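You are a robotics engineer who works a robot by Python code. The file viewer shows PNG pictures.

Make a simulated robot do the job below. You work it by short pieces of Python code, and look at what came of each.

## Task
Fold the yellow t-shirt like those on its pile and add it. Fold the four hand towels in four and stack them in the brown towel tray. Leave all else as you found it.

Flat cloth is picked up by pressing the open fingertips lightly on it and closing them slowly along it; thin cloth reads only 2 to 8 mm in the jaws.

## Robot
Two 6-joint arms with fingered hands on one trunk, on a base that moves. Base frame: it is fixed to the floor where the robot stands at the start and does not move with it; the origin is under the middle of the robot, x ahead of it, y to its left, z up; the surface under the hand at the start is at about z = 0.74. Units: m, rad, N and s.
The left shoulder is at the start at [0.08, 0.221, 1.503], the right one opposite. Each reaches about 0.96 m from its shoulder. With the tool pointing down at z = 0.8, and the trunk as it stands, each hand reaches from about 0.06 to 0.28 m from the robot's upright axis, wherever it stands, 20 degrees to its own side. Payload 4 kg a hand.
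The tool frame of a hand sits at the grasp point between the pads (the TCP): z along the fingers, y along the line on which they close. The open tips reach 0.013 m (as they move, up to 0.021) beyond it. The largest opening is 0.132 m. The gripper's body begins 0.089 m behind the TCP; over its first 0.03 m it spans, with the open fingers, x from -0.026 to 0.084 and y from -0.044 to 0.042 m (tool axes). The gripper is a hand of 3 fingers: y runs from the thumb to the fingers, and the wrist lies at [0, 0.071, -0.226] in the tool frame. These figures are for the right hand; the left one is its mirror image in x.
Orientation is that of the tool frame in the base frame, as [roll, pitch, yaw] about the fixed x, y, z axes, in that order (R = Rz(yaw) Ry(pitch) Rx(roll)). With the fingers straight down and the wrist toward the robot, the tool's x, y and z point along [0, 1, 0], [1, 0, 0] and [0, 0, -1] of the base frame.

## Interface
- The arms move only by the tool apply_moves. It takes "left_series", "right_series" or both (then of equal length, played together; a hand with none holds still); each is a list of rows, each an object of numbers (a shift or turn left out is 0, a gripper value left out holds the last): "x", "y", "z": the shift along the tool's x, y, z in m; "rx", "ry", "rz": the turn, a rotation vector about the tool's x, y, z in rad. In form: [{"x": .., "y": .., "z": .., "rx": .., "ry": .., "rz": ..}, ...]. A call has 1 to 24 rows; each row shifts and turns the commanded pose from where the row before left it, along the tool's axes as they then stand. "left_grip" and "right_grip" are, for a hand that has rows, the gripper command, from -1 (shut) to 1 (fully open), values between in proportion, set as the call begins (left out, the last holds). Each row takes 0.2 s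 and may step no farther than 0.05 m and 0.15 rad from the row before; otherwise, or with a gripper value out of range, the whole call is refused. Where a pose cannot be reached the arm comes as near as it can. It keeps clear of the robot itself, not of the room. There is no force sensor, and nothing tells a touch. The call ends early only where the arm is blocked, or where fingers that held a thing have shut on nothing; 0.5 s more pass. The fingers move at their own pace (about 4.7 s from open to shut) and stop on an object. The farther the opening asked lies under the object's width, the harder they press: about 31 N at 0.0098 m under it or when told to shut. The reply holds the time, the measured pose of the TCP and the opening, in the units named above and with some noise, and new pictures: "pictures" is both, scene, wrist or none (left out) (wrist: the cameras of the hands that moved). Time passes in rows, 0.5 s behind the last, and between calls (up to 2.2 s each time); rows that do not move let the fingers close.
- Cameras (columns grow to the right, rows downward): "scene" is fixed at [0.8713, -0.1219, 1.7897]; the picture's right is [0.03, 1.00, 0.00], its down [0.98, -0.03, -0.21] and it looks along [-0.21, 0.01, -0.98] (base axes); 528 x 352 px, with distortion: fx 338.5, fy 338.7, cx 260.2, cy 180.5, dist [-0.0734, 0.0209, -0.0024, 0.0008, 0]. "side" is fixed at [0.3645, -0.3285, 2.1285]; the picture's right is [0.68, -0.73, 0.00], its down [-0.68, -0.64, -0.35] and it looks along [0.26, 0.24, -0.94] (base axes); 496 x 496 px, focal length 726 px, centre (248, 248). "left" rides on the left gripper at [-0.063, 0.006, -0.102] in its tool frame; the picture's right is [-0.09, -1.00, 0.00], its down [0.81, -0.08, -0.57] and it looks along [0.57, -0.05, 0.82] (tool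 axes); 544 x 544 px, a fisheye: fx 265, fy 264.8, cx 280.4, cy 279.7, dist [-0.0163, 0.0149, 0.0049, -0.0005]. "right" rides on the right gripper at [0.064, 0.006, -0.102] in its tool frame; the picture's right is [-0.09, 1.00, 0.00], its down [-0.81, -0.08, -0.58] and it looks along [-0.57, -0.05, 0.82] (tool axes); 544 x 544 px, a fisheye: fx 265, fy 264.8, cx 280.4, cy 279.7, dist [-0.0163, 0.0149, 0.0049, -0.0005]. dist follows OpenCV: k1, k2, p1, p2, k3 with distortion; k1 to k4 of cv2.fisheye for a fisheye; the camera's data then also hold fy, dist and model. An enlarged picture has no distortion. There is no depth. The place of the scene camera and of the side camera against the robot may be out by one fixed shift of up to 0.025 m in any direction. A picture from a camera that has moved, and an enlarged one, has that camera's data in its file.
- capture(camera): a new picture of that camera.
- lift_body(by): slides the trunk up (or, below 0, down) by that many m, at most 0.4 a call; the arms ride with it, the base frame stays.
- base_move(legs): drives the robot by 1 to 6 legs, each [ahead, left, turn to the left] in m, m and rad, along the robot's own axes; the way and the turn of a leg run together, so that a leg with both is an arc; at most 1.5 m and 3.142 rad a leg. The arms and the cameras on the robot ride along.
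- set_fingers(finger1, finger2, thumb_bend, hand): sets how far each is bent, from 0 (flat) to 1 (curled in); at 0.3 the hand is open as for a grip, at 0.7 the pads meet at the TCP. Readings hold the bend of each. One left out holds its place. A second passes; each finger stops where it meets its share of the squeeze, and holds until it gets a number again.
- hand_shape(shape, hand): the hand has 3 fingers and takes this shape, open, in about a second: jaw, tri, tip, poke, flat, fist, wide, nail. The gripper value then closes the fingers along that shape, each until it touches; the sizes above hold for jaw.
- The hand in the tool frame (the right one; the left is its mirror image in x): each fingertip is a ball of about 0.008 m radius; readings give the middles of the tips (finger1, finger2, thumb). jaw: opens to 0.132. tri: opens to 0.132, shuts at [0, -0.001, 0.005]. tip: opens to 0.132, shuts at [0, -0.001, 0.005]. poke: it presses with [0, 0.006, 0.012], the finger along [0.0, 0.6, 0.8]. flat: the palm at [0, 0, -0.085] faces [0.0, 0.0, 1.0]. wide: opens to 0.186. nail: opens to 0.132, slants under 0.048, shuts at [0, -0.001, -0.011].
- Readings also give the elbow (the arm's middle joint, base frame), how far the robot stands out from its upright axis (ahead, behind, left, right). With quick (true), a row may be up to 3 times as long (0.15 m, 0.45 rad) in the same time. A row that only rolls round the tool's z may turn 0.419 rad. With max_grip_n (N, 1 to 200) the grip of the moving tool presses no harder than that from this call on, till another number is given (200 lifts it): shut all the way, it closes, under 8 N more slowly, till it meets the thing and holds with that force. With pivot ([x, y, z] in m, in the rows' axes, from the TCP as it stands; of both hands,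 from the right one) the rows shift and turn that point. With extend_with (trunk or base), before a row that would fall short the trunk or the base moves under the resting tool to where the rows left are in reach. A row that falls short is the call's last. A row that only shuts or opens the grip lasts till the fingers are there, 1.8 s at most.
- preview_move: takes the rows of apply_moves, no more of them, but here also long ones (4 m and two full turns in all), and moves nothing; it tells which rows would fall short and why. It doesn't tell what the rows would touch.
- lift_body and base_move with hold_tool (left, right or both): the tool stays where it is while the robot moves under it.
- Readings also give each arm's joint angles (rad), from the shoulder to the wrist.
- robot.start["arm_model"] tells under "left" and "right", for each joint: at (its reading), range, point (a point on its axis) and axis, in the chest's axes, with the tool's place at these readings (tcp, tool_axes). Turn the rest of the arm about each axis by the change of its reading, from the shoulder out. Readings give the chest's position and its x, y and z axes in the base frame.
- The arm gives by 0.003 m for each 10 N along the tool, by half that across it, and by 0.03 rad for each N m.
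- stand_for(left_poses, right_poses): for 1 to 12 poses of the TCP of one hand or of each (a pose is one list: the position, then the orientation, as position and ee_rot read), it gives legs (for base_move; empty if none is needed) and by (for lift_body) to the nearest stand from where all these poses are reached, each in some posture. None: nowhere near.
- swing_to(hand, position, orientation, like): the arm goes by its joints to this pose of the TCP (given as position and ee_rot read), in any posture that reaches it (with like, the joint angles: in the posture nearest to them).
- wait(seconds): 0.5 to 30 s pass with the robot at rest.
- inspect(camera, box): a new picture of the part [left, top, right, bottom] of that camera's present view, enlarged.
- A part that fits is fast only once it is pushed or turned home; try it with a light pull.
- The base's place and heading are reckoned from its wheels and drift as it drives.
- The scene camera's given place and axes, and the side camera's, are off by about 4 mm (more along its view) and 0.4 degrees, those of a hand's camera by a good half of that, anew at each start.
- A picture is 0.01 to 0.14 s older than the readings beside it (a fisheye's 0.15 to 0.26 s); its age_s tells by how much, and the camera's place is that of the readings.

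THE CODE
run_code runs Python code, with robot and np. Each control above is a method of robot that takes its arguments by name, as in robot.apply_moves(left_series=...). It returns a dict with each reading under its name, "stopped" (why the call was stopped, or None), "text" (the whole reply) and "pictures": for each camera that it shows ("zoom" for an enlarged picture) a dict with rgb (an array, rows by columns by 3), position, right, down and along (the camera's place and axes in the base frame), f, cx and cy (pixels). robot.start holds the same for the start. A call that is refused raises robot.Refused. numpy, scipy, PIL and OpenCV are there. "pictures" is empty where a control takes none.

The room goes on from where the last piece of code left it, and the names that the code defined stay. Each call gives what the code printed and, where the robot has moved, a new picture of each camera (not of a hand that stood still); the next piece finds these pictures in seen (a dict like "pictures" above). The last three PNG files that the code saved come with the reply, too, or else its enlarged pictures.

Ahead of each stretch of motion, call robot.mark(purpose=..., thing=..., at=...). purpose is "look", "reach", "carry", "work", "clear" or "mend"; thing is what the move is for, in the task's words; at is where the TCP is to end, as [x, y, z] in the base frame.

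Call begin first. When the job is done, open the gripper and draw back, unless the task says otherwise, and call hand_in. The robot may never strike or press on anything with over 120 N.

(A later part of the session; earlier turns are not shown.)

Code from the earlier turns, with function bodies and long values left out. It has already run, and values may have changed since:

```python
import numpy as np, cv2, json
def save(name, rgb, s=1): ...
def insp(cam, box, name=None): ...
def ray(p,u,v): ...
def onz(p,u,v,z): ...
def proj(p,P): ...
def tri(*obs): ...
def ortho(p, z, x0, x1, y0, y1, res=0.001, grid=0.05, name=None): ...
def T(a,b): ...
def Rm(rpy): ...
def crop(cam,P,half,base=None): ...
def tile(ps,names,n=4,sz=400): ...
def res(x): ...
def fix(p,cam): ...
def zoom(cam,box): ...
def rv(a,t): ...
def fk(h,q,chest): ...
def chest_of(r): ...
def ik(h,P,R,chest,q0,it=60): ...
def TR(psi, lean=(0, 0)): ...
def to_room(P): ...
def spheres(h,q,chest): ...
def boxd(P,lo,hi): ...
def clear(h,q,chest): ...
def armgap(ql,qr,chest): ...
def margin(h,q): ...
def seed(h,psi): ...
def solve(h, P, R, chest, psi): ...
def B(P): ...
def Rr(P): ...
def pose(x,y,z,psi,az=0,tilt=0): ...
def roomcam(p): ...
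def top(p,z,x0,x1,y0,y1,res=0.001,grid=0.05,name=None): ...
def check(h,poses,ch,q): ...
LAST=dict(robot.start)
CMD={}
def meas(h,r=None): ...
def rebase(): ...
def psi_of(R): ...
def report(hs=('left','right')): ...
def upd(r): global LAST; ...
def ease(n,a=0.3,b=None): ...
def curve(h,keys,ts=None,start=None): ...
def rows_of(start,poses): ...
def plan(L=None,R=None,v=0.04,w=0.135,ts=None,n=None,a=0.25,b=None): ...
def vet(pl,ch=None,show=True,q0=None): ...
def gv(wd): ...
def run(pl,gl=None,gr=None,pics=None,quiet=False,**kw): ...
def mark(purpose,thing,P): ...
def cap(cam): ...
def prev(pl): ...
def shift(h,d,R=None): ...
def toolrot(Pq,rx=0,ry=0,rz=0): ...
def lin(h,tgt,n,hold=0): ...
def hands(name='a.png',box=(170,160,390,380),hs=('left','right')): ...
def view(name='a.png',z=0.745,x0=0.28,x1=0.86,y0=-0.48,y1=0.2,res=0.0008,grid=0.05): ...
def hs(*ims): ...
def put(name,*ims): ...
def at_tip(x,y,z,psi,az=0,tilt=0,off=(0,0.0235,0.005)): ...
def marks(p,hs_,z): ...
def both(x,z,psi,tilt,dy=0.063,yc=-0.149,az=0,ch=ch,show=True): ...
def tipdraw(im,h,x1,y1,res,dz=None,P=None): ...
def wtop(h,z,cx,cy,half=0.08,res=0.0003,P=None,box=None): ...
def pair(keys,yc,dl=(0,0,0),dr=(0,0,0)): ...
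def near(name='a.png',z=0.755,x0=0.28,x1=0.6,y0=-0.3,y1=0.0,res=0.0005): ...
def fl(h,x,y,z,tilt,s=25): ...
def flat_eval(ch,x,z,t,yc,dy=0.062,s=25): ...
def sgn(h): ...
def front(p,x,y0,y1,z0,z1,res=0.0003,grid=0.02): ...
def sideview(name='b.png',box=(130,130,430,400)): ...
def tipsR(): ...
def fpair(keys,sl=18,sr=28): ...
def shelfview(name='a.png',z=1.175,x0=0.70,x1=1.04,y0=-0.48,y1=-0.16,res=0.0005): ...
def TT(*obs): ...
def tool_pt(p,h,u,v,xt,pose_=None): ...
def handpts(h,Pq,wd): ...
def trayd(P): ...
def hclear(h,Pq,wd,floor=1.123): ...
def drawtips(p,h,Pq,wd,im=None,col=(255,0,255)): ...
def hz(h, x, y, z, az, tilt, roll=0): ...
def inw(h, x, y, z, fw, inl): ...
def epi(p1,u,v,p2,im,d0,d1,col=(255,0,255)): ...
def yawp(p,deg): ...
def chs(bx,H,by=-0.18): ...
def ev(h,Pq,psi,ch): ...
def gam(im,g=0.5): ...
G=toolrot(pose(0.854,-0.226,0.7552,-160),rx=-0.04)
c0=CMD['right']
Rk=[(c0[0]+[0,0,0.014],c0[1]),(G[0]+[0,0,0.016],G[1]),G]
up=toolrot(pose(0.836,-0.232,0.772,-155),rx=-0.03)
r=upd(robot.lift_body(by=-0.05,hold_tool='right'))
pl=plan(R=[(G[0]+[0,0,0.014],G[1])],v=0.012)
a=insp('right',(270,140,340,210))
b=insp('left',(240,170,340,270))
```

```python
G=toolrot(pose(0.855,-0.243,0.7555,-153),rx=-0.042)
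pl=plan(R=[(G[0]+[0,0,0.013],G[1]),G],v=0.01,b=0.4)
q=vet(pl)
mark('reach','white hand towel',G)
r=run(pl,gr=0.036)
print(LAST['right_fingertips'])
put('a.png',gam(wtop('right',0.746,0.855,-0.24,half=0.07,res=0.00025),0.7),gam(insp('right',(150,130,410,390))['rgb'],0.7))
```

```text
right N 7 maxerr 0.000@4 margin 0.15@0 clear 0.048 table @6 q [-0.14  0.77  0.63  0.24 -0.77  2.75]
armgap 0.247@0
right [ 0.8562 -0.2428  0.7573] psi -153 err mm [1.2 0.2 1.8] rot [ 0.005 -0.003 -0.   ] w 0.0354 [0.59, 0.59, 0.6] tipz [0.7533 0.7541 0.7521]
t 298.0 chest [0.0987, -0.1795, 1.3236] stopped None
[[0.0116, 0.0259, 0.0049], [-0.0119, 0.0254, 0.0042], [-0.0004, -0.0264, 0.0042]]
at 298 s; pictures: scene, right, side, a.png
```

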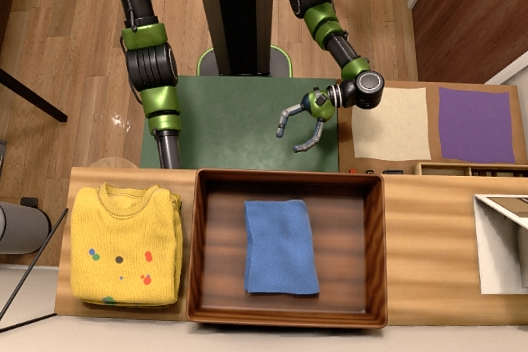

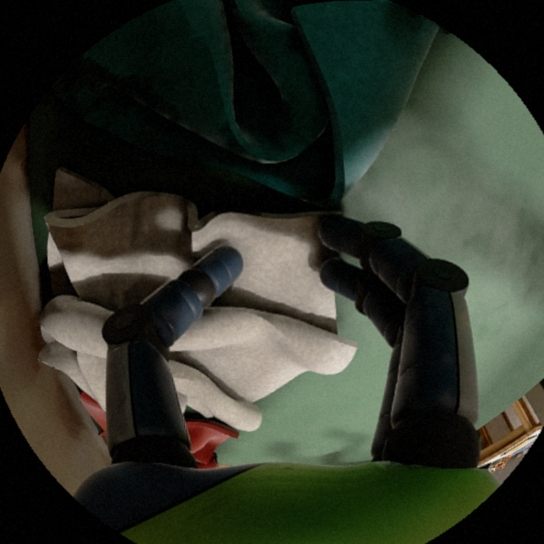

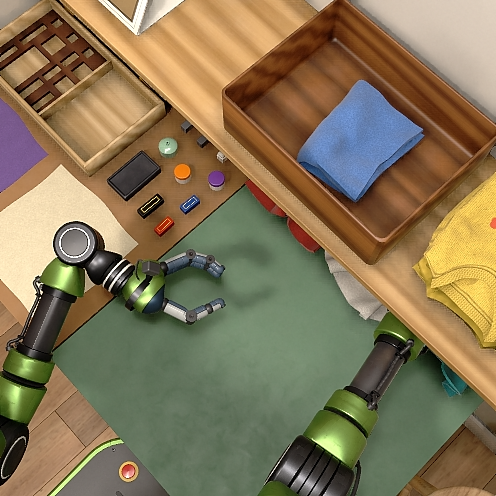

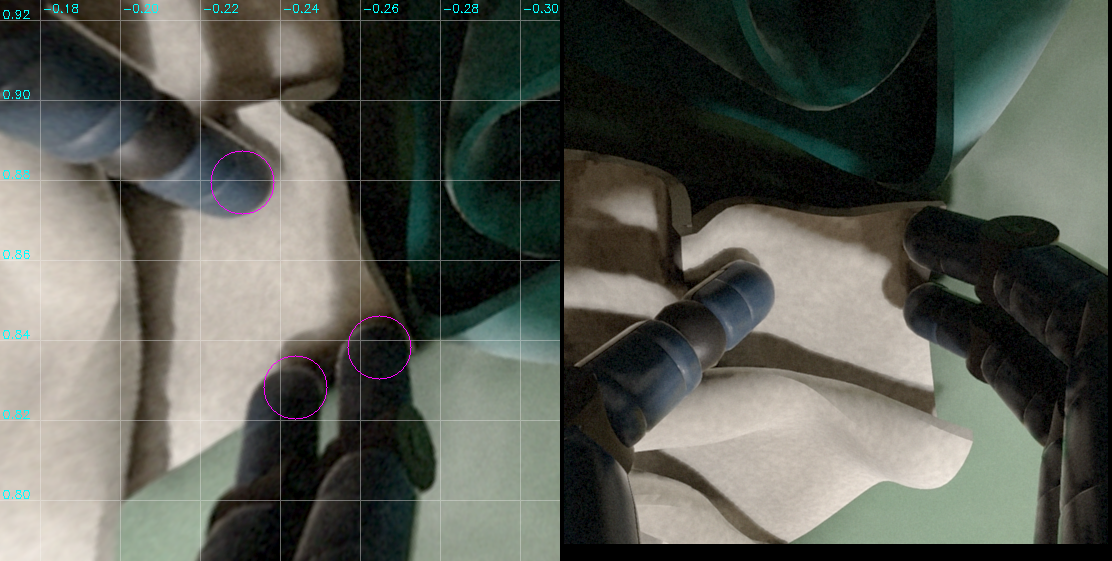

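```python
r=run({'right':[G]*8},gr=0.0)
print(LAST['right_fingertips'])
b=insp('left',(240,170,340,270))
put('a.png',gam(insp('right',(170,150,390,370))['rgb'],0.6),gam(b['rgb'],0.7))
```

```text
right [ 0.8563 -0.2433  0.7573] psi -153 err mm [ 1.3 -0.3  1.8] rot [-0.003  0.006  0.002] w 0.0006 [0.71, 0.71, 0.68] tipz [0.753  0.7521 0.7533]
t 302.1 chest [0.0987, -0.1796, 1.3236] stopped None
[[0.012, 0.0055, 0.0046], [-0.0118, 0.0048, 0.0054], [-0.0004, -0.0098, 0.0035]]
at 302 s; pictures: scene, right, side, a.png
```

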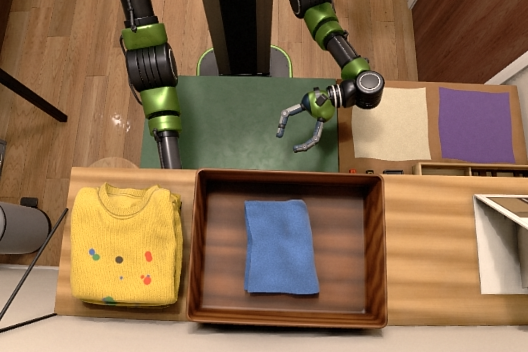

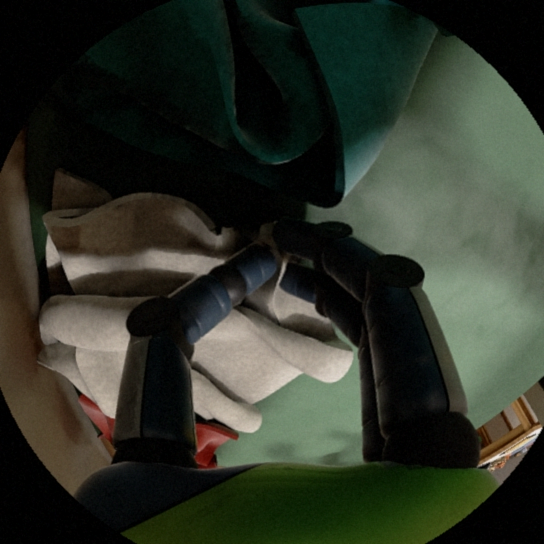

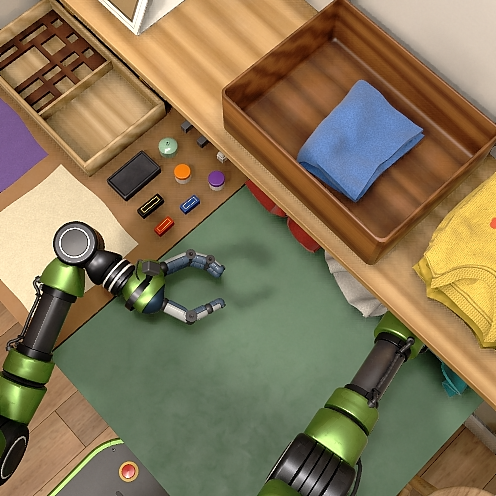

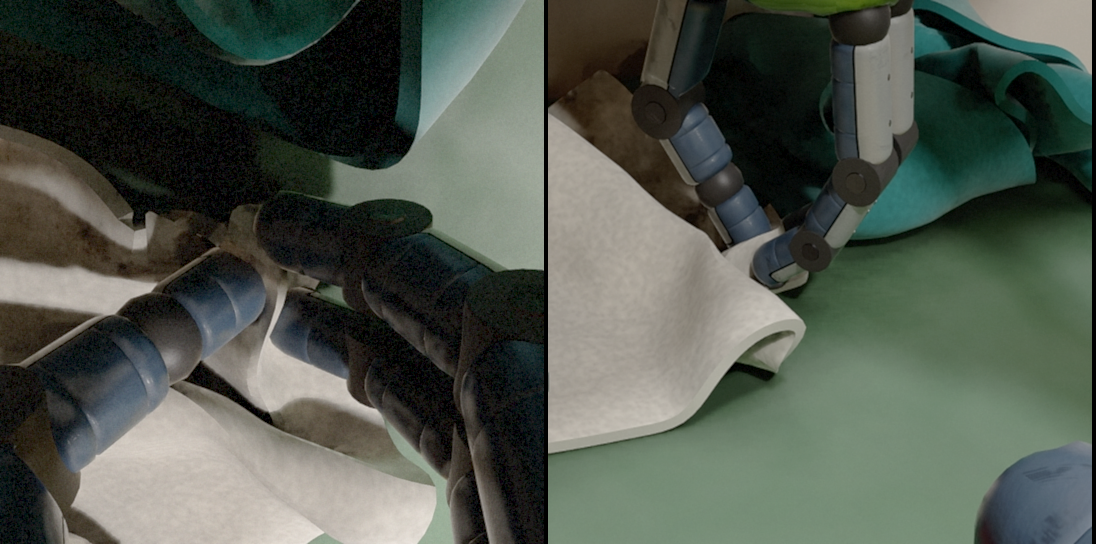

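```python
Rk=[toolrot(pose(0.84,-0.24,0.778,-150),rx=-0.02),pose(0.74,-0.24,0.81,-128,10,14),pose(0.665,-0.255,0.90,-100,15,35),hz('right',0.65,-0.27,1.01,15,52,15),hz('right',0.65,-0.275,1.105,20,60,5)]
for k in Rk: print(np.round(Rr(k[1].T),2).tolist())
pl=plan(R=Rk,v=0.032,a=0.2,b=0.4)
q=vet(pl);prev(pl)
```

```text
[[0.5, -0.87, 0.0], [-0.87, -0.5, 0.02], [-0.02, -0.01, -1.0]]
[[0.77, -0.62, 0.16], [-0.59, -0.78, -0.18], [0.24, 0.04, -0.97]]
[[0.83, -0.22, 0.52], [-0.1, -0.97, -0.24], [0.55, 0.15, -0.82]]
[[0.64, -0.1, 0.76], [0.1, -0.97, -0.2], [0.76, 0.2, -0.62]]
[[0.5, 0.09, 0.86], [0.3, -0.95, -0.08], [0.81, 0.3, -0.5]]
right N 26 maxerr 0.000@23 margin 0.11@25 clear 0.033 shelf @4 q [ 0.12  0.08  2.45  1.05 -1.63  1.43]
armgap 0.227@12
every row is in reach
right fingertips at the last pose, as now bent (base frame): [[0.648, -0.311, 1.113], [0.636, -0.312, 1.093], [0.636, -0.297, 1.105]]
at 302 s; pictures: scene, side
```

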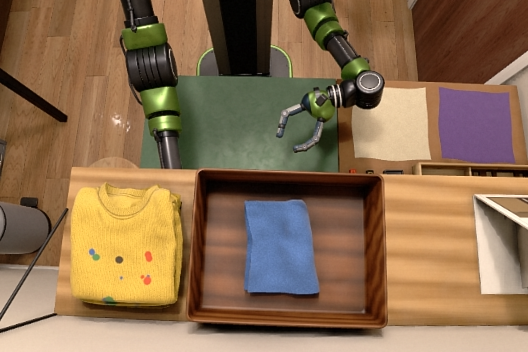

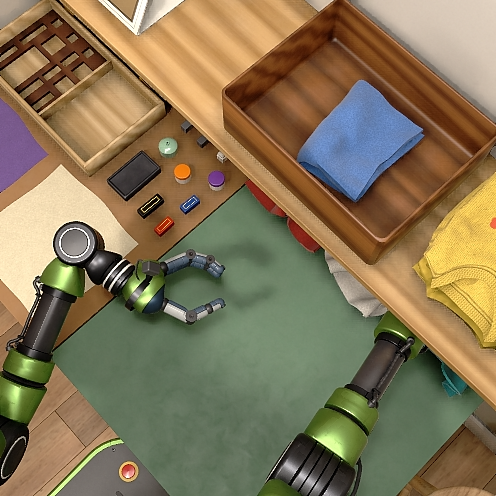

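```python
pl=plan(R=Rk,v=0.035,w=0.145,a=0.2,b=0.4);print(len(pl['right']))
mark('carry','white hand towel',(Rk[-1][0]+[0,0,0.05],None))
run(pl,quiet=True)
r=upd(robot.lift_body(by=0.05));print(r['stopped']);rebase();report()
z1=zoom('scene',[140,90,290,190]);z2=zoom('side',[270,260,440,430]);pL=insp('left',(200,60,460,320))
put('a.png',z1['rgb'],z2['rgb'],pL['rgb'])
```

```text
24
None
left [ 0.5998 -0.0099  0.9896] psi 50 err mm [0. 0. 0.] rot [0. 0. 0.] w 0.0397 [0.58, 0.58, 0.58] tipz [0.9998 0.9765 0.9893]
right [ 0.6518 -0.2755  1.1549] psi -73 err mm [0. 0. 0.] rot [0. 0. 0.] w 0.0005 [0.72, 0.72, 0.68] tipz [1.1625 1.1421 1.1538]
t 308.6 chest [0.0979, -0.18, 1.3734] stopped None
at 310 s; pictures: scene, right, left, side, a.png
```

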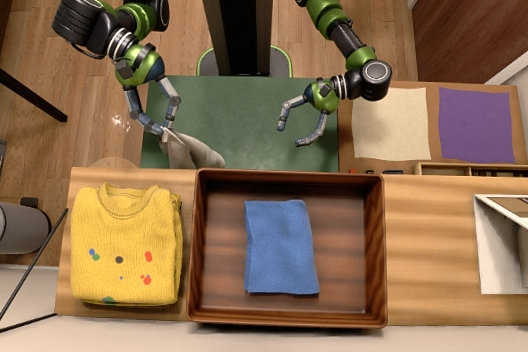

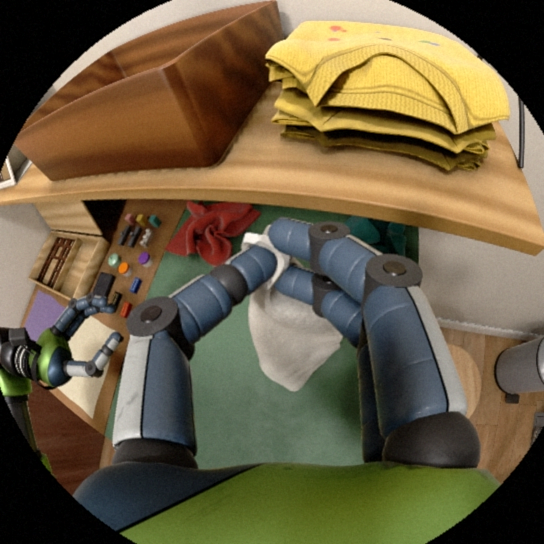

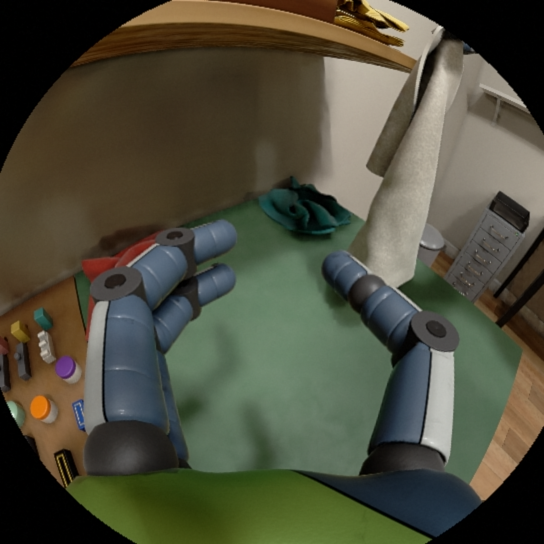

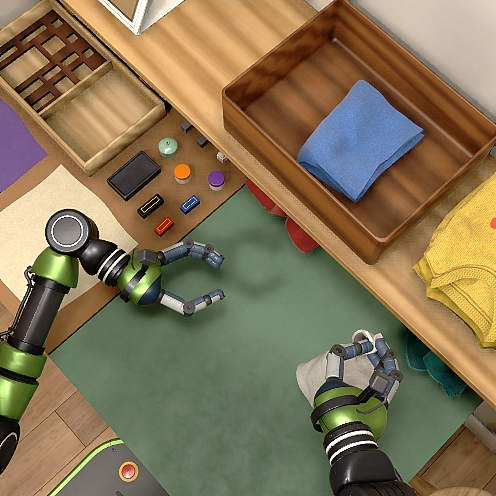

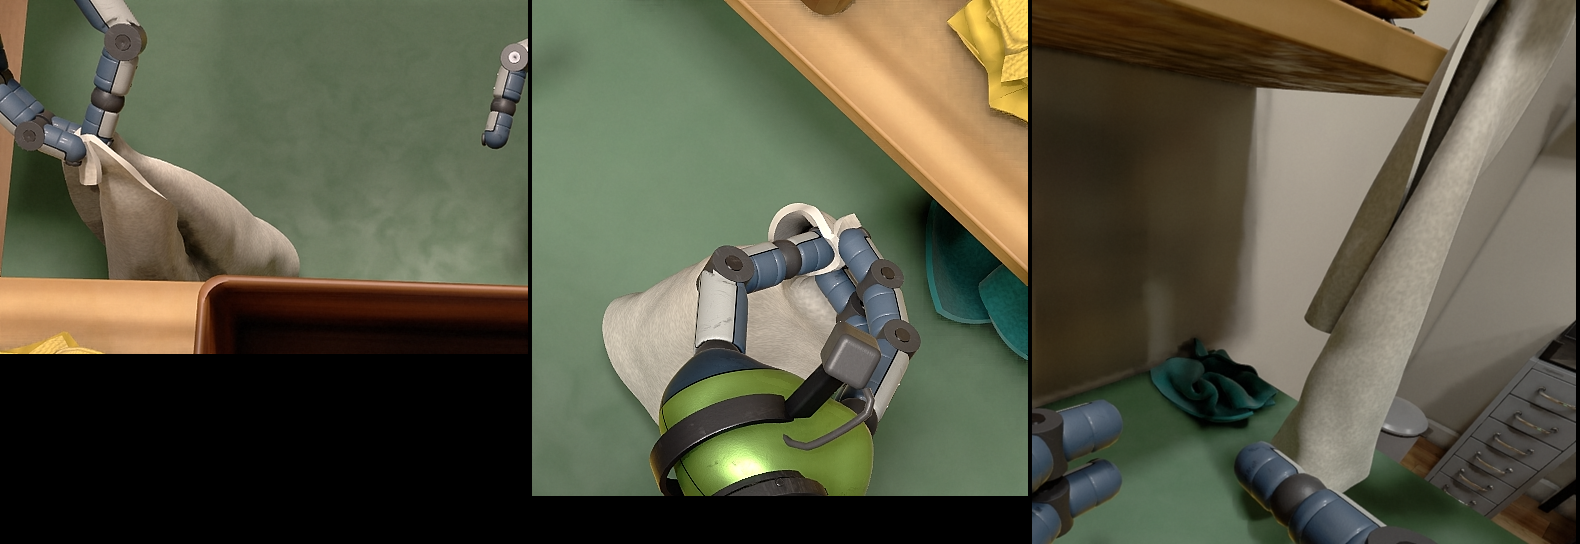

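```python
pL=insp('left',(330,90,460,220));pL2=insp('left',(380,10,490,120));pR=insp('right',(220,200,370,400))
put('a.png',gam(pL['rgb'],0.7),gam(pL2['rgb'],0.7),pR['rgb'])
pLw=cap('left')
put('b.png',front(pLw,0.65,-0.5,-0.1,0.72,1.2,0.0008,0.05))
```

```text
at 313 s; pictures: a.png, b.png
```

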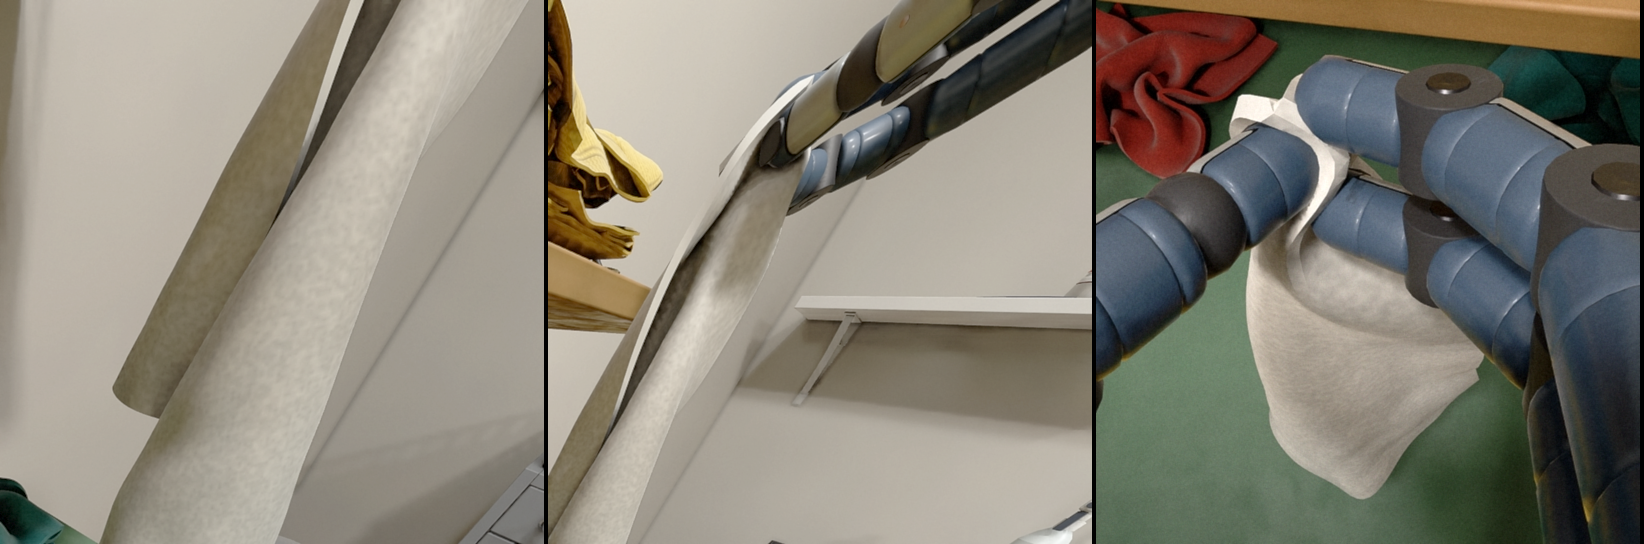

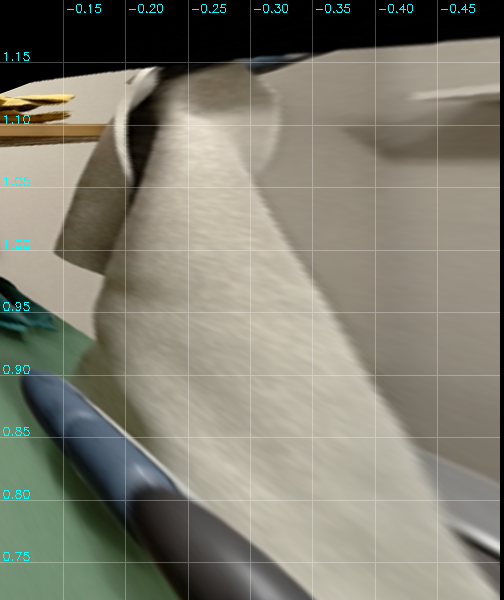

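```python
Rk=[hz('right',0.655,-0.28,1.16,62,58,15)]
Lk=[hz('left',0.655,-0.10,0.945,-55,85,0)]
pl=plan(L=Lk,R=Rk,v=0.015,w=0.06,a=0.45)
q=vet(pl);prev(pl)
print(np.round(Rr(Rk[0][1].T),2))
```

```text
left N 20 maxerr 0.000@8 margin 0.15@0 clear 0.126 shelf @19 q [ 0.13  0.11  1.46  1.5  -1.84  0.03]
right N 20 maxerr 0.021@19 margin 0.00@14 clear 0.071 shelf @19 q [ 0.28  0.39  2.    1.7  -2.01  1.34]
armgap 0.303@0
every row is in reach
left fingertips at the last pose, as now bent (base frame): [[0.677, -0.123, 0.957], [0.676, -0.121, 0.933], [0.628, -0.151, 0.945]]
right fingertips at the last pose, as now bent (base frame): [[0.65, -0.307, 1.167], [0.638, -0.315, 1.148], [0.634, -0.304, 1.161]]
[[ 0.47  0.33  0.82]
 [ 0.79 -0.57 -0.22]
 [ 0.4   0.75 -0.53]]
at 313 s; pictures: scene, side
```

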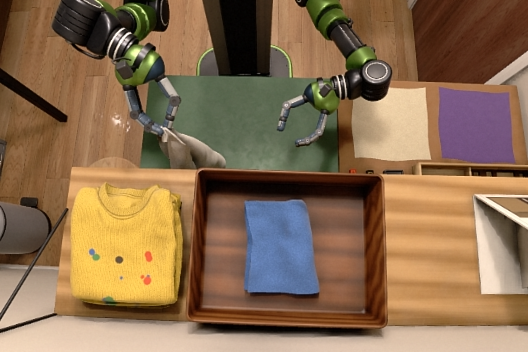

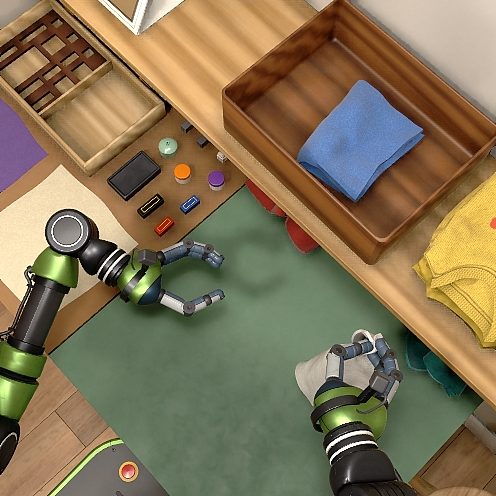

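```python
Rk=[hz('right',0.655,-0.25,1.16,53,58,10)]
Lk=[hz('left',0.66,-0.085,0.945,-52,85,0)]
pl=plan(L=Lk,R=Rk,v=0.015,w=0.06,a=0.45)
q=vet(pl)
```

```text
left N 17 maxerr 0.000@6 margin 0.15@0 clear 0.125 shelf @16 q [ 0.16  0.09  1.47  1.5  -1.81  0.04]
right N 17 maxerr 0.000@12 margin 0.05@16 clear 0.079 shelf @16 q [ 0.2   0.32  2.12  1.54 -1.96  1.33]
armgap 0.285@16
at 313 s; pictures: none, as the robot has not moved
```

```python
mark('reach','white hand towel',Lk[-1])
r=run(pl)
pL=insp('left',(250,0,500,330));z1=zoom('scene',[150,100,270,180]);z2=zoom('side',[280,270,410,400])
put('a.png',gam(pL['rgb'],0.7),z1['rgb'],z2['rgb'])
```

```text
left [ 0.6609 -0.085   0.9455] psi 38 err mm [0.9 0.  0.5] rot [ 0.002 -0.     0.   ] w 0.0397 [0.58, 0.58, 0.58] tipz [0.9567 0.9328 0.9456]
right [ 0.6552 -0.2502  1.1609] psi -42 err mm [ 0.2 -0.2  0.9] rot [-0.002 -0.004 -0.   ] w 0.0007 [0.72, 0.72, 0.68] tipz [1.1681 1.1483 1.1603]
t 317.0 chest [0.0991, -0.1802, 1.3733] stopped None
at 318 s; pictures: scene, right, left, side, a.png
```

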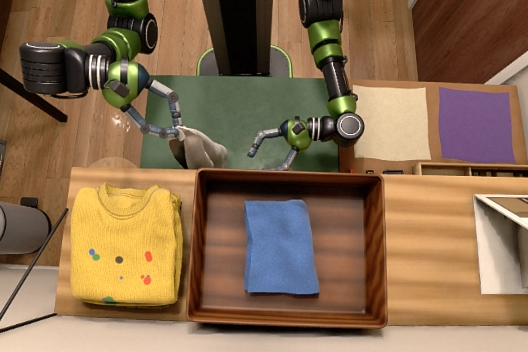

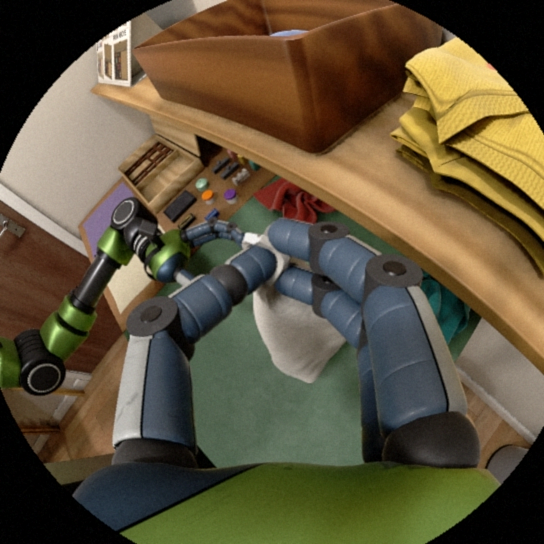

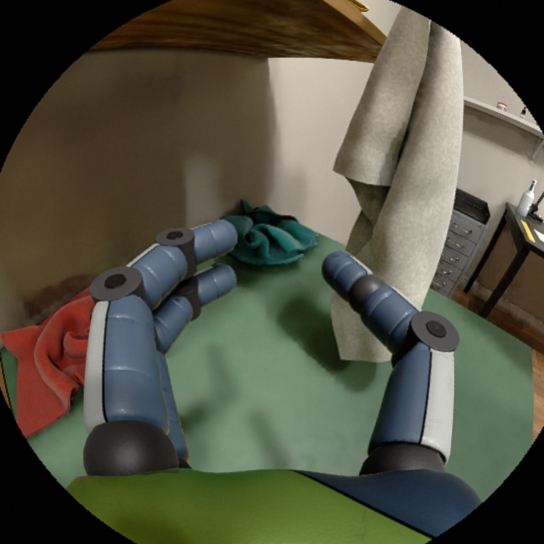

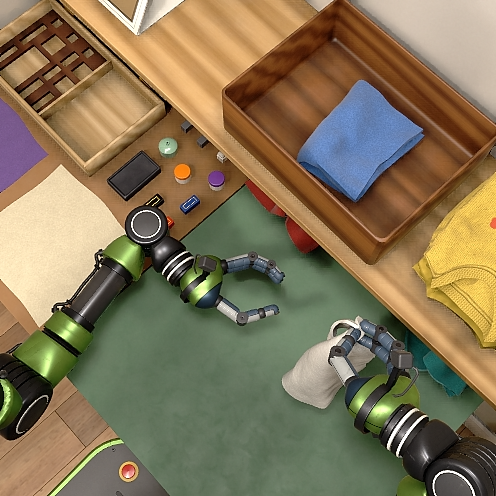

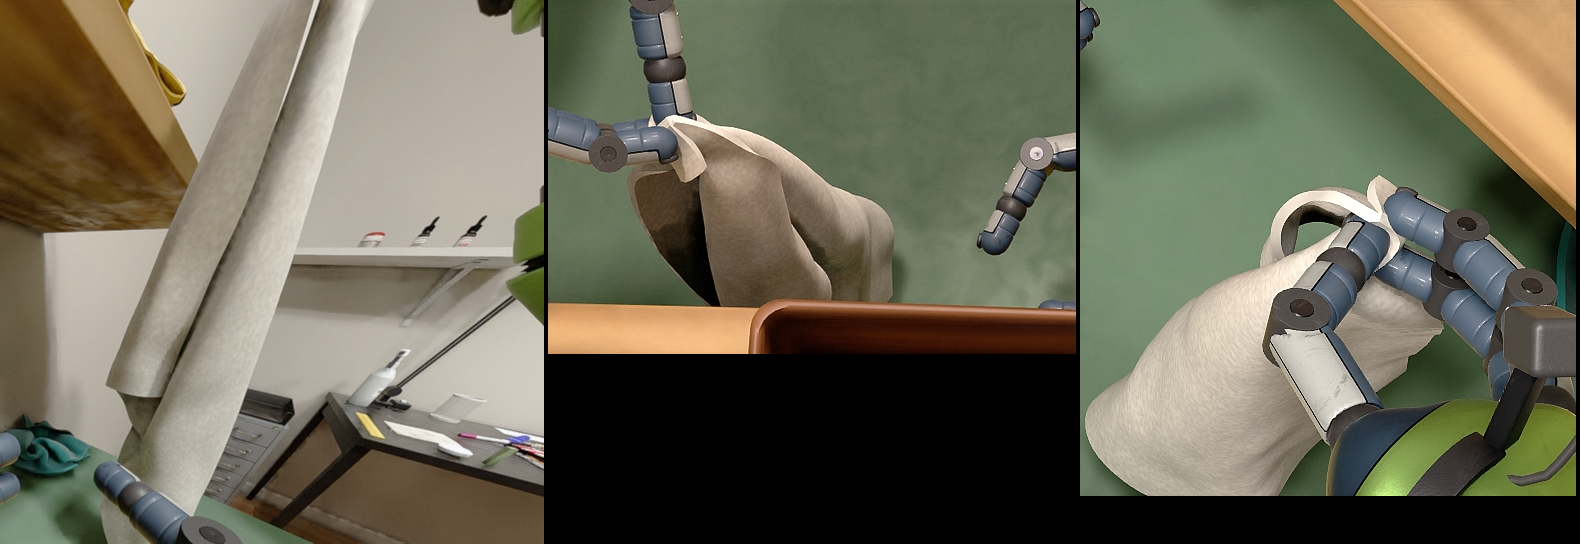

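```python
pLw=cap('left');pL=insp('left',(315,110,435,250))
Pg=Rr(meas('right')[0])
def onsph(p,u,v,C,rad):
    o,d=ray(p,u,v);o=Rr(o);d=Rr(d);d=d/np.linalg.norm(d);b=(o-C)@d;c=(o-C)@(o-C)-rad**2
    D=b*b-c
    return [np.round(o+d*(-b+s*np.sqrt(D)),4) for s in(-1,1)] if D>0 else ('miss',np.round(o-d*b,4),np.linalg.norm(o-d*b-C))
for uv in[(390,187),(360,181),(334,168)]:
    o,d=ray(pLw,*uv);o=Rr(o);d=Rr(d)
    print(uv,[np.round(o+d*(y-o[1])/d[1],3).tolist()+[round(float(np.linalg.norm(o+d*(y-o[1])/d[1]-Pg)),3)] for y in(-0.21,-0.23,-0.25,-0.27)])
z1=zoom('scene',[160,110,240,180])
put('a.png',gam(pL['rgb'],0.8),gam(z1['rgb'],0.8))
```

```text
(390, 187) [[0.652, -0.21, 0.962, 0.203], [0.657, -0.23, 0.956, 0.205], [0.662, -0.25, 0.951, 0.21], [0.666, -0.27, 0.945, 0.217]]
(360, 181) [[0.678, -0.21, 0.958, 0.209], [0.685, -0.23, 0.952, 0.212], [0.692, -0.25, 0.946, 0.218], [0.699, -0.27, 0.94, 0.226]]
(334, 168) [[0.704, -0.21, 0.961, 0.21], [0.713, -0.23, 0.955, 0.214], [0.723, -0.25, 0.95, 0.222], [0.732, -0.27, 0.944, 0.231]]
at 318 s; pictures: a.png
```

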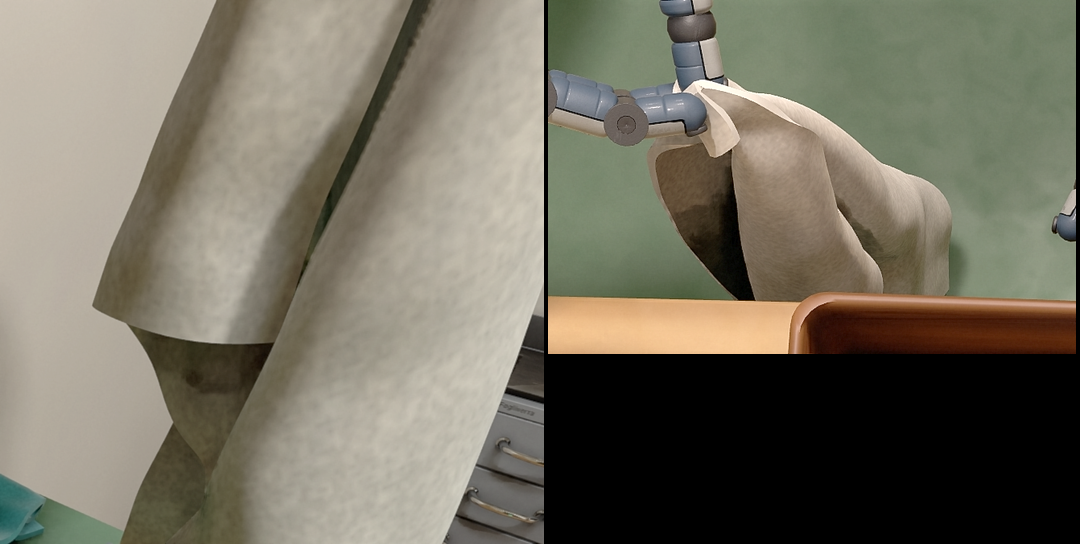

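```python
print(np.round(Rr(hz('left',0.6,0,1,-70,125,90)[1].T),2));print(np.round(Rr(hz('left',0.6,0,1,-70,125,-90)[1].T),2))
def ev2(h,Pq,ch,q0=None,n=12):
    q=np.array(LAST[h+'_joint angles'] if q0 is None else q0,float);ps=curve(h,[Pq],start=CMD[h])(np.arange(1,n+1)/n)
    c=check(h,ps,ch,q);q,e=c[-1];return e,margin(h,q),clear(h,q,ch),q
ch=chest_of(LAST)
for (x,y,z) in[(0.675,-0.235,0.97),(0.66,-0.235,1.05),(0.675,-0.30,0.97)]:
  for az in(-50,-60,-70):
    out=[]
    for tl in(105,120,135):
        e,m,c,q=ev2('left',hz('left',x,y,z,az,tl,-90),ch);out.append('t%d e%.3f m%.2f c%.3f %s'%(tl,e,m,c[0],np.round(q[4:],2)))
    print((x,y,z),az,' | '.join(out))
```

```text
[[ 0.94  0.34  0.  ]
 [-0.2   0.54  0.82]
 [ 0.28 -0.77  0.57]]
[[-0.94 -0.34 -0.  ]
 [ 0.2  -0.54 -0.82]
 [ 0.28 -0.77  0.57]]
(0.675, -0.235, 0.97) -50 t105 e0.000 m0.02 c0.047 [ 2.84 -1.43  0.49] | t120 e0.041 m0.00 c0.001 [ 2.86 -2.01  0.37] | t135 e0.129 m0.00 c0.007 [ 2.86 -1.87  0.4 ]
(0.675, -0.235, 0.97) -60 t105 e0.000 m0.13 c0.045 [ 2.73 -1.53  0.69] | t120 e0.031 m0.00 c0.010 [ 2.86 -1.98  0.58] | t135 e0.136 m0.00 c0.007 [ 2.86 -1.89  0.59]
(0.675, -0.235, 0.97) -70 t105 e0.000 m0.23 c0.044 [ 2.63 -1.66  0.86] | t120 e0.061 m0.03 c0.019 [ 2.83 -1.92  0.77] | t135 e0.130 m0.00 c0.014 [ 2.86 -1.88  0.79]
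(0.66, -0.235, 1.05) -50 t105 e0.000 m0.04 c0.095 [ 2.82 -1.16  0.57] | t120 e0.045 m0.00 c0.078 [ 2.86 -1.55  0.45] | t135 e0.091 m0.00 c0.039 [ 2.86 -2.01  0.4 ]
(0.66, -0.235, 1.05) -60 t105 e0.000 m0.15 c0.082 [ 2.71 -1.26  0.81] | t120 e0.021 m0.00 c0.079 [ 2.86 -1.61  0.66] | t135 e0.088 m0.00 c0.040 [ 2.86 -2.01  0.59]
(0.66, -0.235, 1.05) -70 t105 e0.000 m0.23 c0.071 [ 2.63 -1.38  1.01] | t120 e0.000 m0.00 c0.080 [ 2.86 -1.69  0.86] | t135 e0.105 m0.00 c0.040 [ 2.86 -2.01  0.76]
(0.675, -0.3, 0.97) -50 t105 e0.021 m0.00 c0.047 [ 2.86 -1.43  0.36] | t120 e0.059 m0.00 c0.016 [ 2.86 -1.89  0.31] | t135 e0.133 m0.00 c0.016 [ 2.86 -1.87  0.29]
(0.675, -0.3, 0.97) -60 t105 e0.000 m0.07 c0.046 [ 2.79 -1.52  0.56] | t120 e0.041 m0.00 c0.021 [ 2.86 -2.01  0.44] | t135 e0.115 m0.00 c0.019 [ 2.86 -2.01  0.43]
(0.675, -0.3, 0.97) -70 t105 e0.000 m0.17 c0.045 [ 2.69 -1.65  0.72] | t120 e0.037 m0.00 c0.029 [ 2.85 -2.01  0.62] | t135 e0.124 m0.00 c0.026 [ 2.86 -1.86  0.69]
at 318 s; pictures: none, as the robot has not moved
```

```python
for (x,y,z) in[(0.675,-0.235,0.97),(0.66,-0.235,1.03)]:
  for az in(-50,-60,-70):
    out=[]
    for tl in(105,118,130):
        e,m,c,q=ev2('left',hz('left',x,y,z,az,tl,90),ch);out.append('t%d e%.3f m%.2f c%.3f %s'%(tl,e,m,c[0],np.round(q[4:],2)))
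    print((x,y,z),az,' | '.join(out))
```

```text
(0.675, -0.235, 0.97) -50 t105 e0.000 m0.90 c0.126 [ 0.82 -0.75 -0.93] | t118 e0.000 m1.08 c0.116 [ 1.34 -0.58 -1.43] | t130 e0.000 m0.91 c0.070 [ 1.95 -0.61 -2.02]
(0.675, -0.235, 0.97) -60 t105 e0.000 m0.97 c0.121 [ 0.98 -0.95 -1.15] | t118 e0.000 m1.16 c0.116 [ 1.39 -0.83 -1.53] | t130 e0.000 m1.04 c0.070 [ 1.82 -0.84 -1.93]
(0.675, -0.235, 0.97) -70 t105 e0.000 m0.87 c0.115 [ 1.07 -1.14 -1.31] | t118 e0.000 m0.96 c0.116 [ 1.4  -1.05 -1.6 ] | t130 e0.000 m0.95 c0.069 [ 1.74 -1.06 -1.92]
(0.66, -0.235, 1.03) -50 t105 e0.000 m0.69 c0.097 [ 0.69 -0.87 -0.76] | t118 e0.000 m0.84 c0.105 [ 1.09 -0.63 -1.13] | t130 e0.000 m1.03 c0.112 [ 1.67 -0.55 -1.69]
(0.66, -0.235, 1.03) -60 t105 e0.000 m0.76 c0.089 [ 0.88 -1.05 -0.98] | t118 e0.000 m0.92 c0.098 [ 1.23 -0.87 -1.28] | t130 e0.000 m1.10 c0.105 [ 1.64 -0.8  -1.67]
(0.66, -0.235, 1.03) -70 t105 e0.000 m0.78 c0.081 [ 1.   -1.23 -1.14] | t118 e0.000 m0.92 c0.090 [ 1.3  -1.09 -1.39] | t130 e0.000 m0.98 c0.098 [ 1.62 -1.03 -1.67]
at 318 s; pictures: none, as the robot has not moved
```

```python
Lk=[hz('left',0.672,-0.155,0.915,-78,126,90)]
pl=plan(L=Lk,v=0.02,w=0.14)
q=vet(pl);prev(pl)
```

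```text
left N 16 maxerr 0.000@0 margin 0.20@0 clear 0.031 table @15 q [-0.02  0.37  0.69  1.6  -1.38 -2.07]
armgap 0.286@1
every row is in reach
left fingertips at the last pose, as now bent (base frame): [[0.65, -0.178, 0.941], [0.674, -0.174, 0.941], [0.668, -0.209, 0.894]]
at 318 s; pictures: scene, side
```

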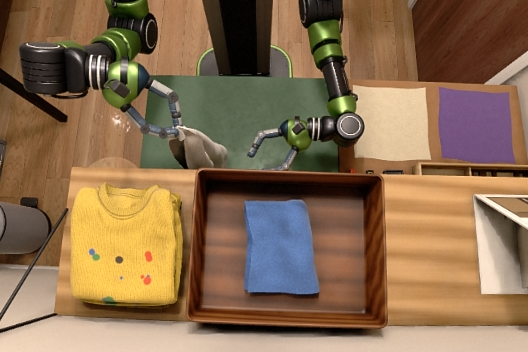

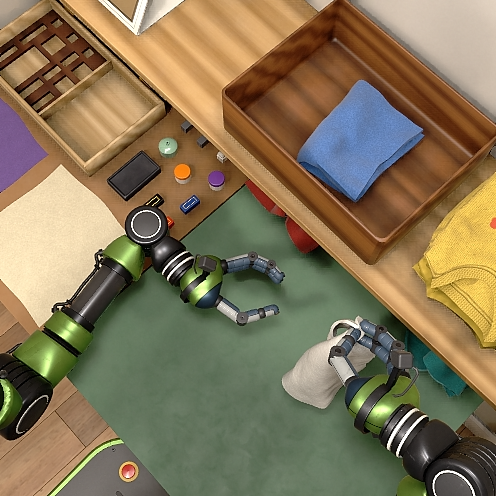

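```python
Lk=[hz('left',0.672,-0.155,0.925,-78,125,90)]
pl=plan(L=Lk,v=0.02,w=0.14)
mark('reach','white hand towel',Lk[-1])
r=run(pl)
pL2=insp('left',(150,110,410,370));z1=zoom('scene',[160,110,270,180]);z2=zoom('side',[260,270,390,400])
put('a.png',gam(pL2['rgb'],0.75),z1['rgb'],z2['rgb'])
```

```text
left [ 0.673  -0.1556  0.9251] psi 102 err mm [ 1.  -0.6  0.1] rot [-0.004 -0.001  0.003] w 0.0397 [0.58, 0.58, 0.58] tipz [0.9516 0.9505 0.9035]
t 321.5 chest [0.0996, -0.1804, 1.3733] stopped None
at 321 s; pictures: scene, left, side, a.png
```

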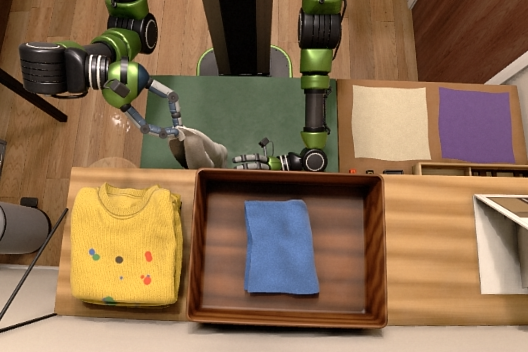

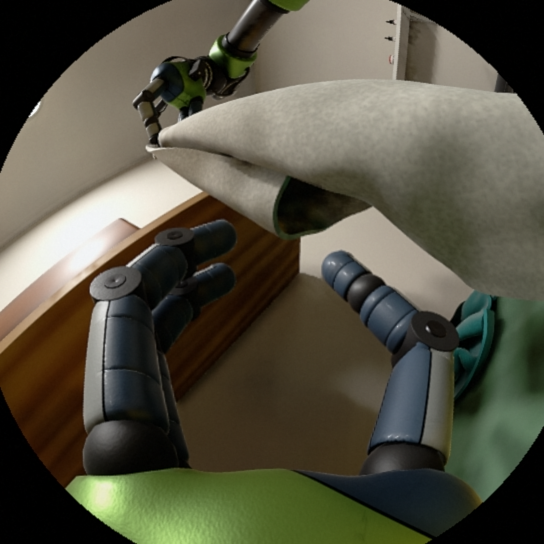

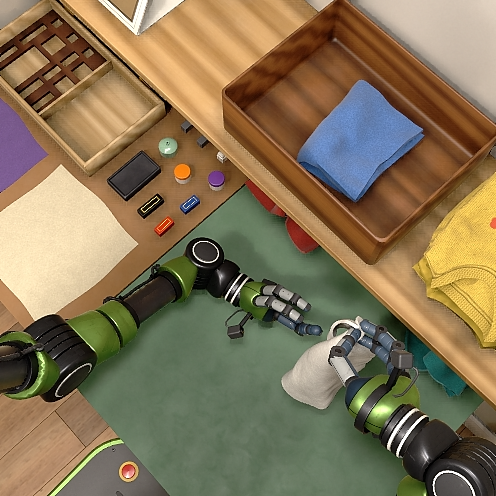

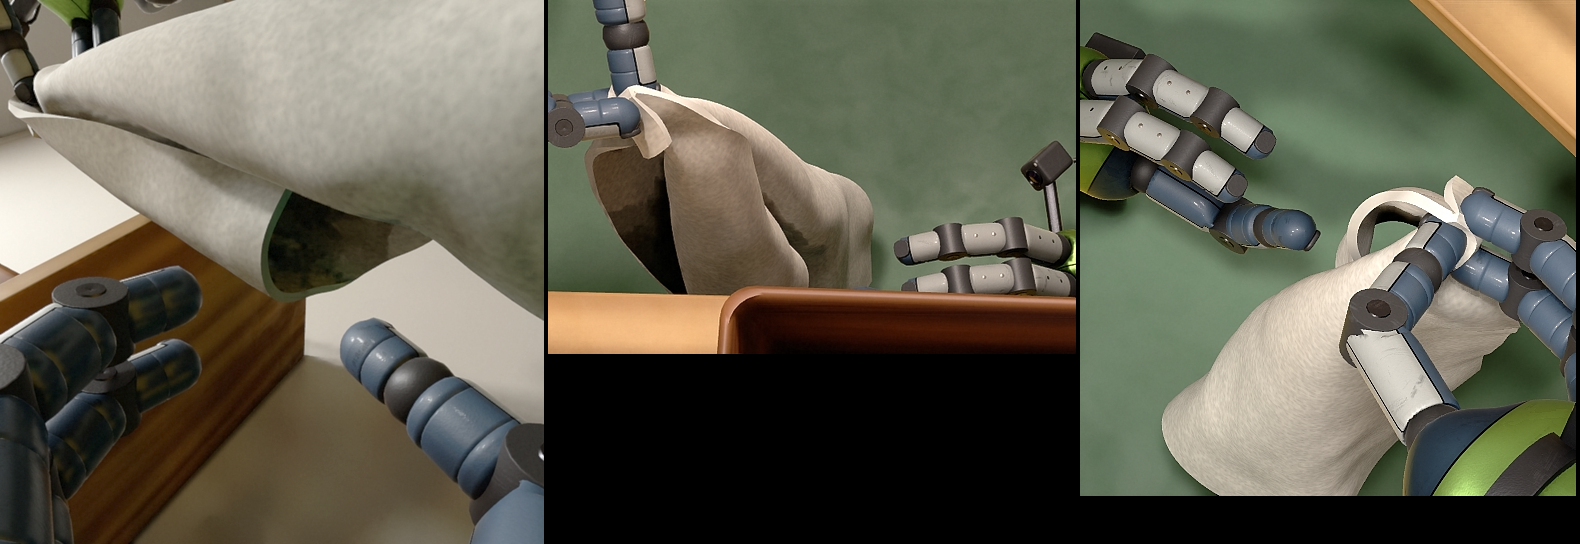

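```python
def polytri(p1,pts,p2,poly):
    poly=np.array(poly,float);S=np.vstack([np.linspace(a,b,25) for a,b in zip(poly[:-1],poly[1:])]);out=[]
    for u,v in pts:
        c=[TT((p1,u,v),(p2,*s)) for s in S];i=int(np.argmin([k[1].max() for k in c]));out.append(c[i][0]);print((u,v),c[i][0],c[i][1].max(),S[i].round())
    return np.array(out)
hem=polytri(pL,[(97,306),(130,322),(180,336),(230,343),(270,343)],pL2,[(300,172),(288,190),(273,220),(265,255),(269,290),(285,298),(325,290)])
print('cone silhouette',[np.round(Rr(onz(z1,u,v,0.96)),3) for u,v in[(258,270),(250,250),(225,215)]])
```

```text
(97, 306) [ 0.7024 -0.2087  0.9593] 0.0 [282. 297.]
(130, 322) [ 0.6877 -0.2     0.9603] 0.0001 [268. 277.]
(180, 336) [ 0.6733 -0.2014  0.9604] 0.0001 [268. 242.]
(230, 343) [ 0.6623 -0.2091  0.96  ] 0.0 [280. 206.]
(270, 343) [ 0.6551 -0.2201  0.9598] 0.0 [297. 176.]
cone silhouette [array([ 0.674, -0.201,  0.96 ]), array([ 0.664, -0.206,  0.96 ]), array([ 0.645, -0.22 ,  0.96 ])]
at 321 s; pictures: none, as the robot has not moved
```

```python
G=hz('left',0.670,-0.206,0.979,-74,126,90)
pl=plan(L=[G],v=0.014,a=0.3,b=0.5);vet(pl)
mark('reach','white hand towel',G)
r=run(pl)
put('a.png',gam(insp('left',(170,130,390,350))['rgb'],0.75),zoom('side',[280,270,390,380])['rgb'])
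```

```text
left N 9 maxerr 0.000@7 margin 0.64@0 clear 0.046 table @0 q [-0.14  0.2   1.16  1.58 -1.19 -1.77]
armgap 0.227@8
left [ 0.6712 -0.2067  0.9798] psi 106 err mm [ 1.2 -0.7  0.8] rot [-0.004  0.002  0.006] w 0.0397 [0.58, 0.58, 0.58] tipz [1.0061 1.005  0.9585]
t 323.8 chest [0.0993, -0.1806, 1.3733] stopped None
at 324 s; pictures: scene, left, side, a.png
```

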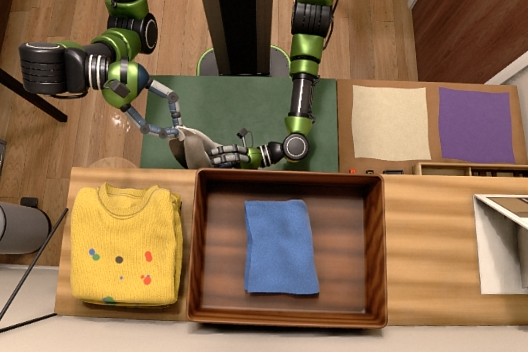

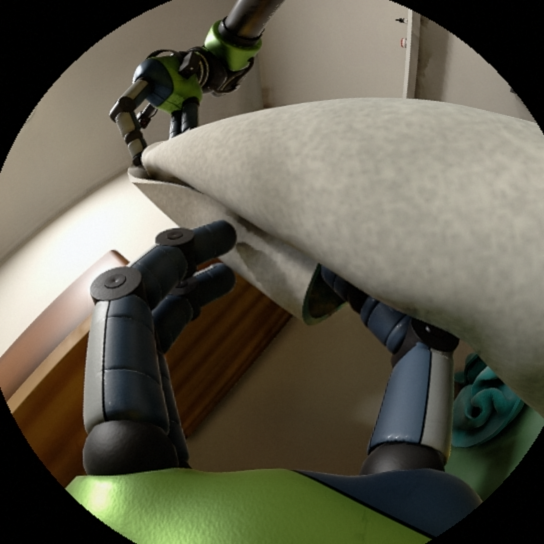

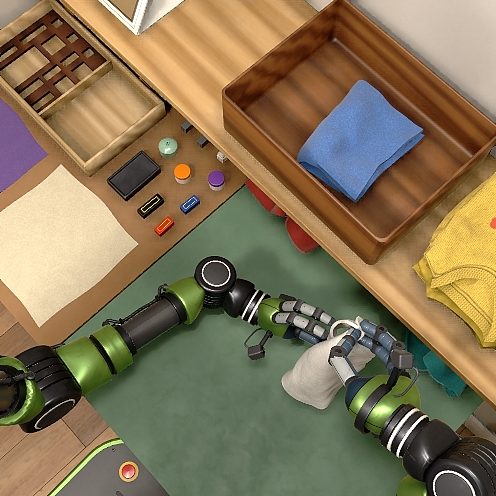

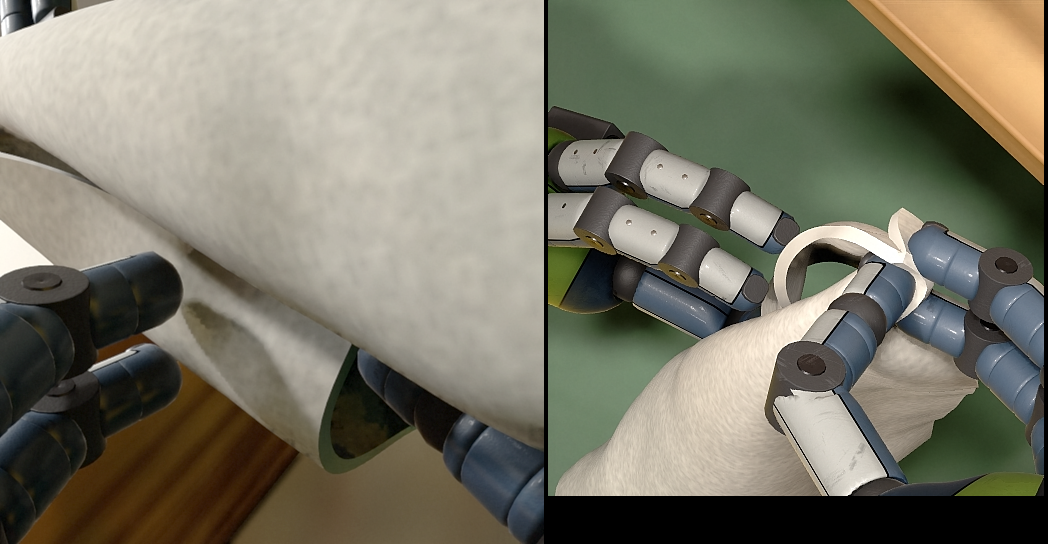

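```python
r=run({'left':[G]*8},gl=0.0)
put('a.png',gam(insp('left',(170,130,390,350))['rgb'],0.75),zoom('side',[280,270,390,380])['rgb'])
```

```text
left [ 0.671  -0.2068  0.98  ] psi 106 err mm [ 1.  -0.8  1. ] rot [-0.006  0.001  0.004] w 0.0 [0.71, 0.71, 0.7] tipz [0.9879 0.9875 0.978 ]
t 327.5 chest [0.0993, -0.1806, 1.3733] stopped None
at 328 s; pictures: scene, left, side, a.png
```

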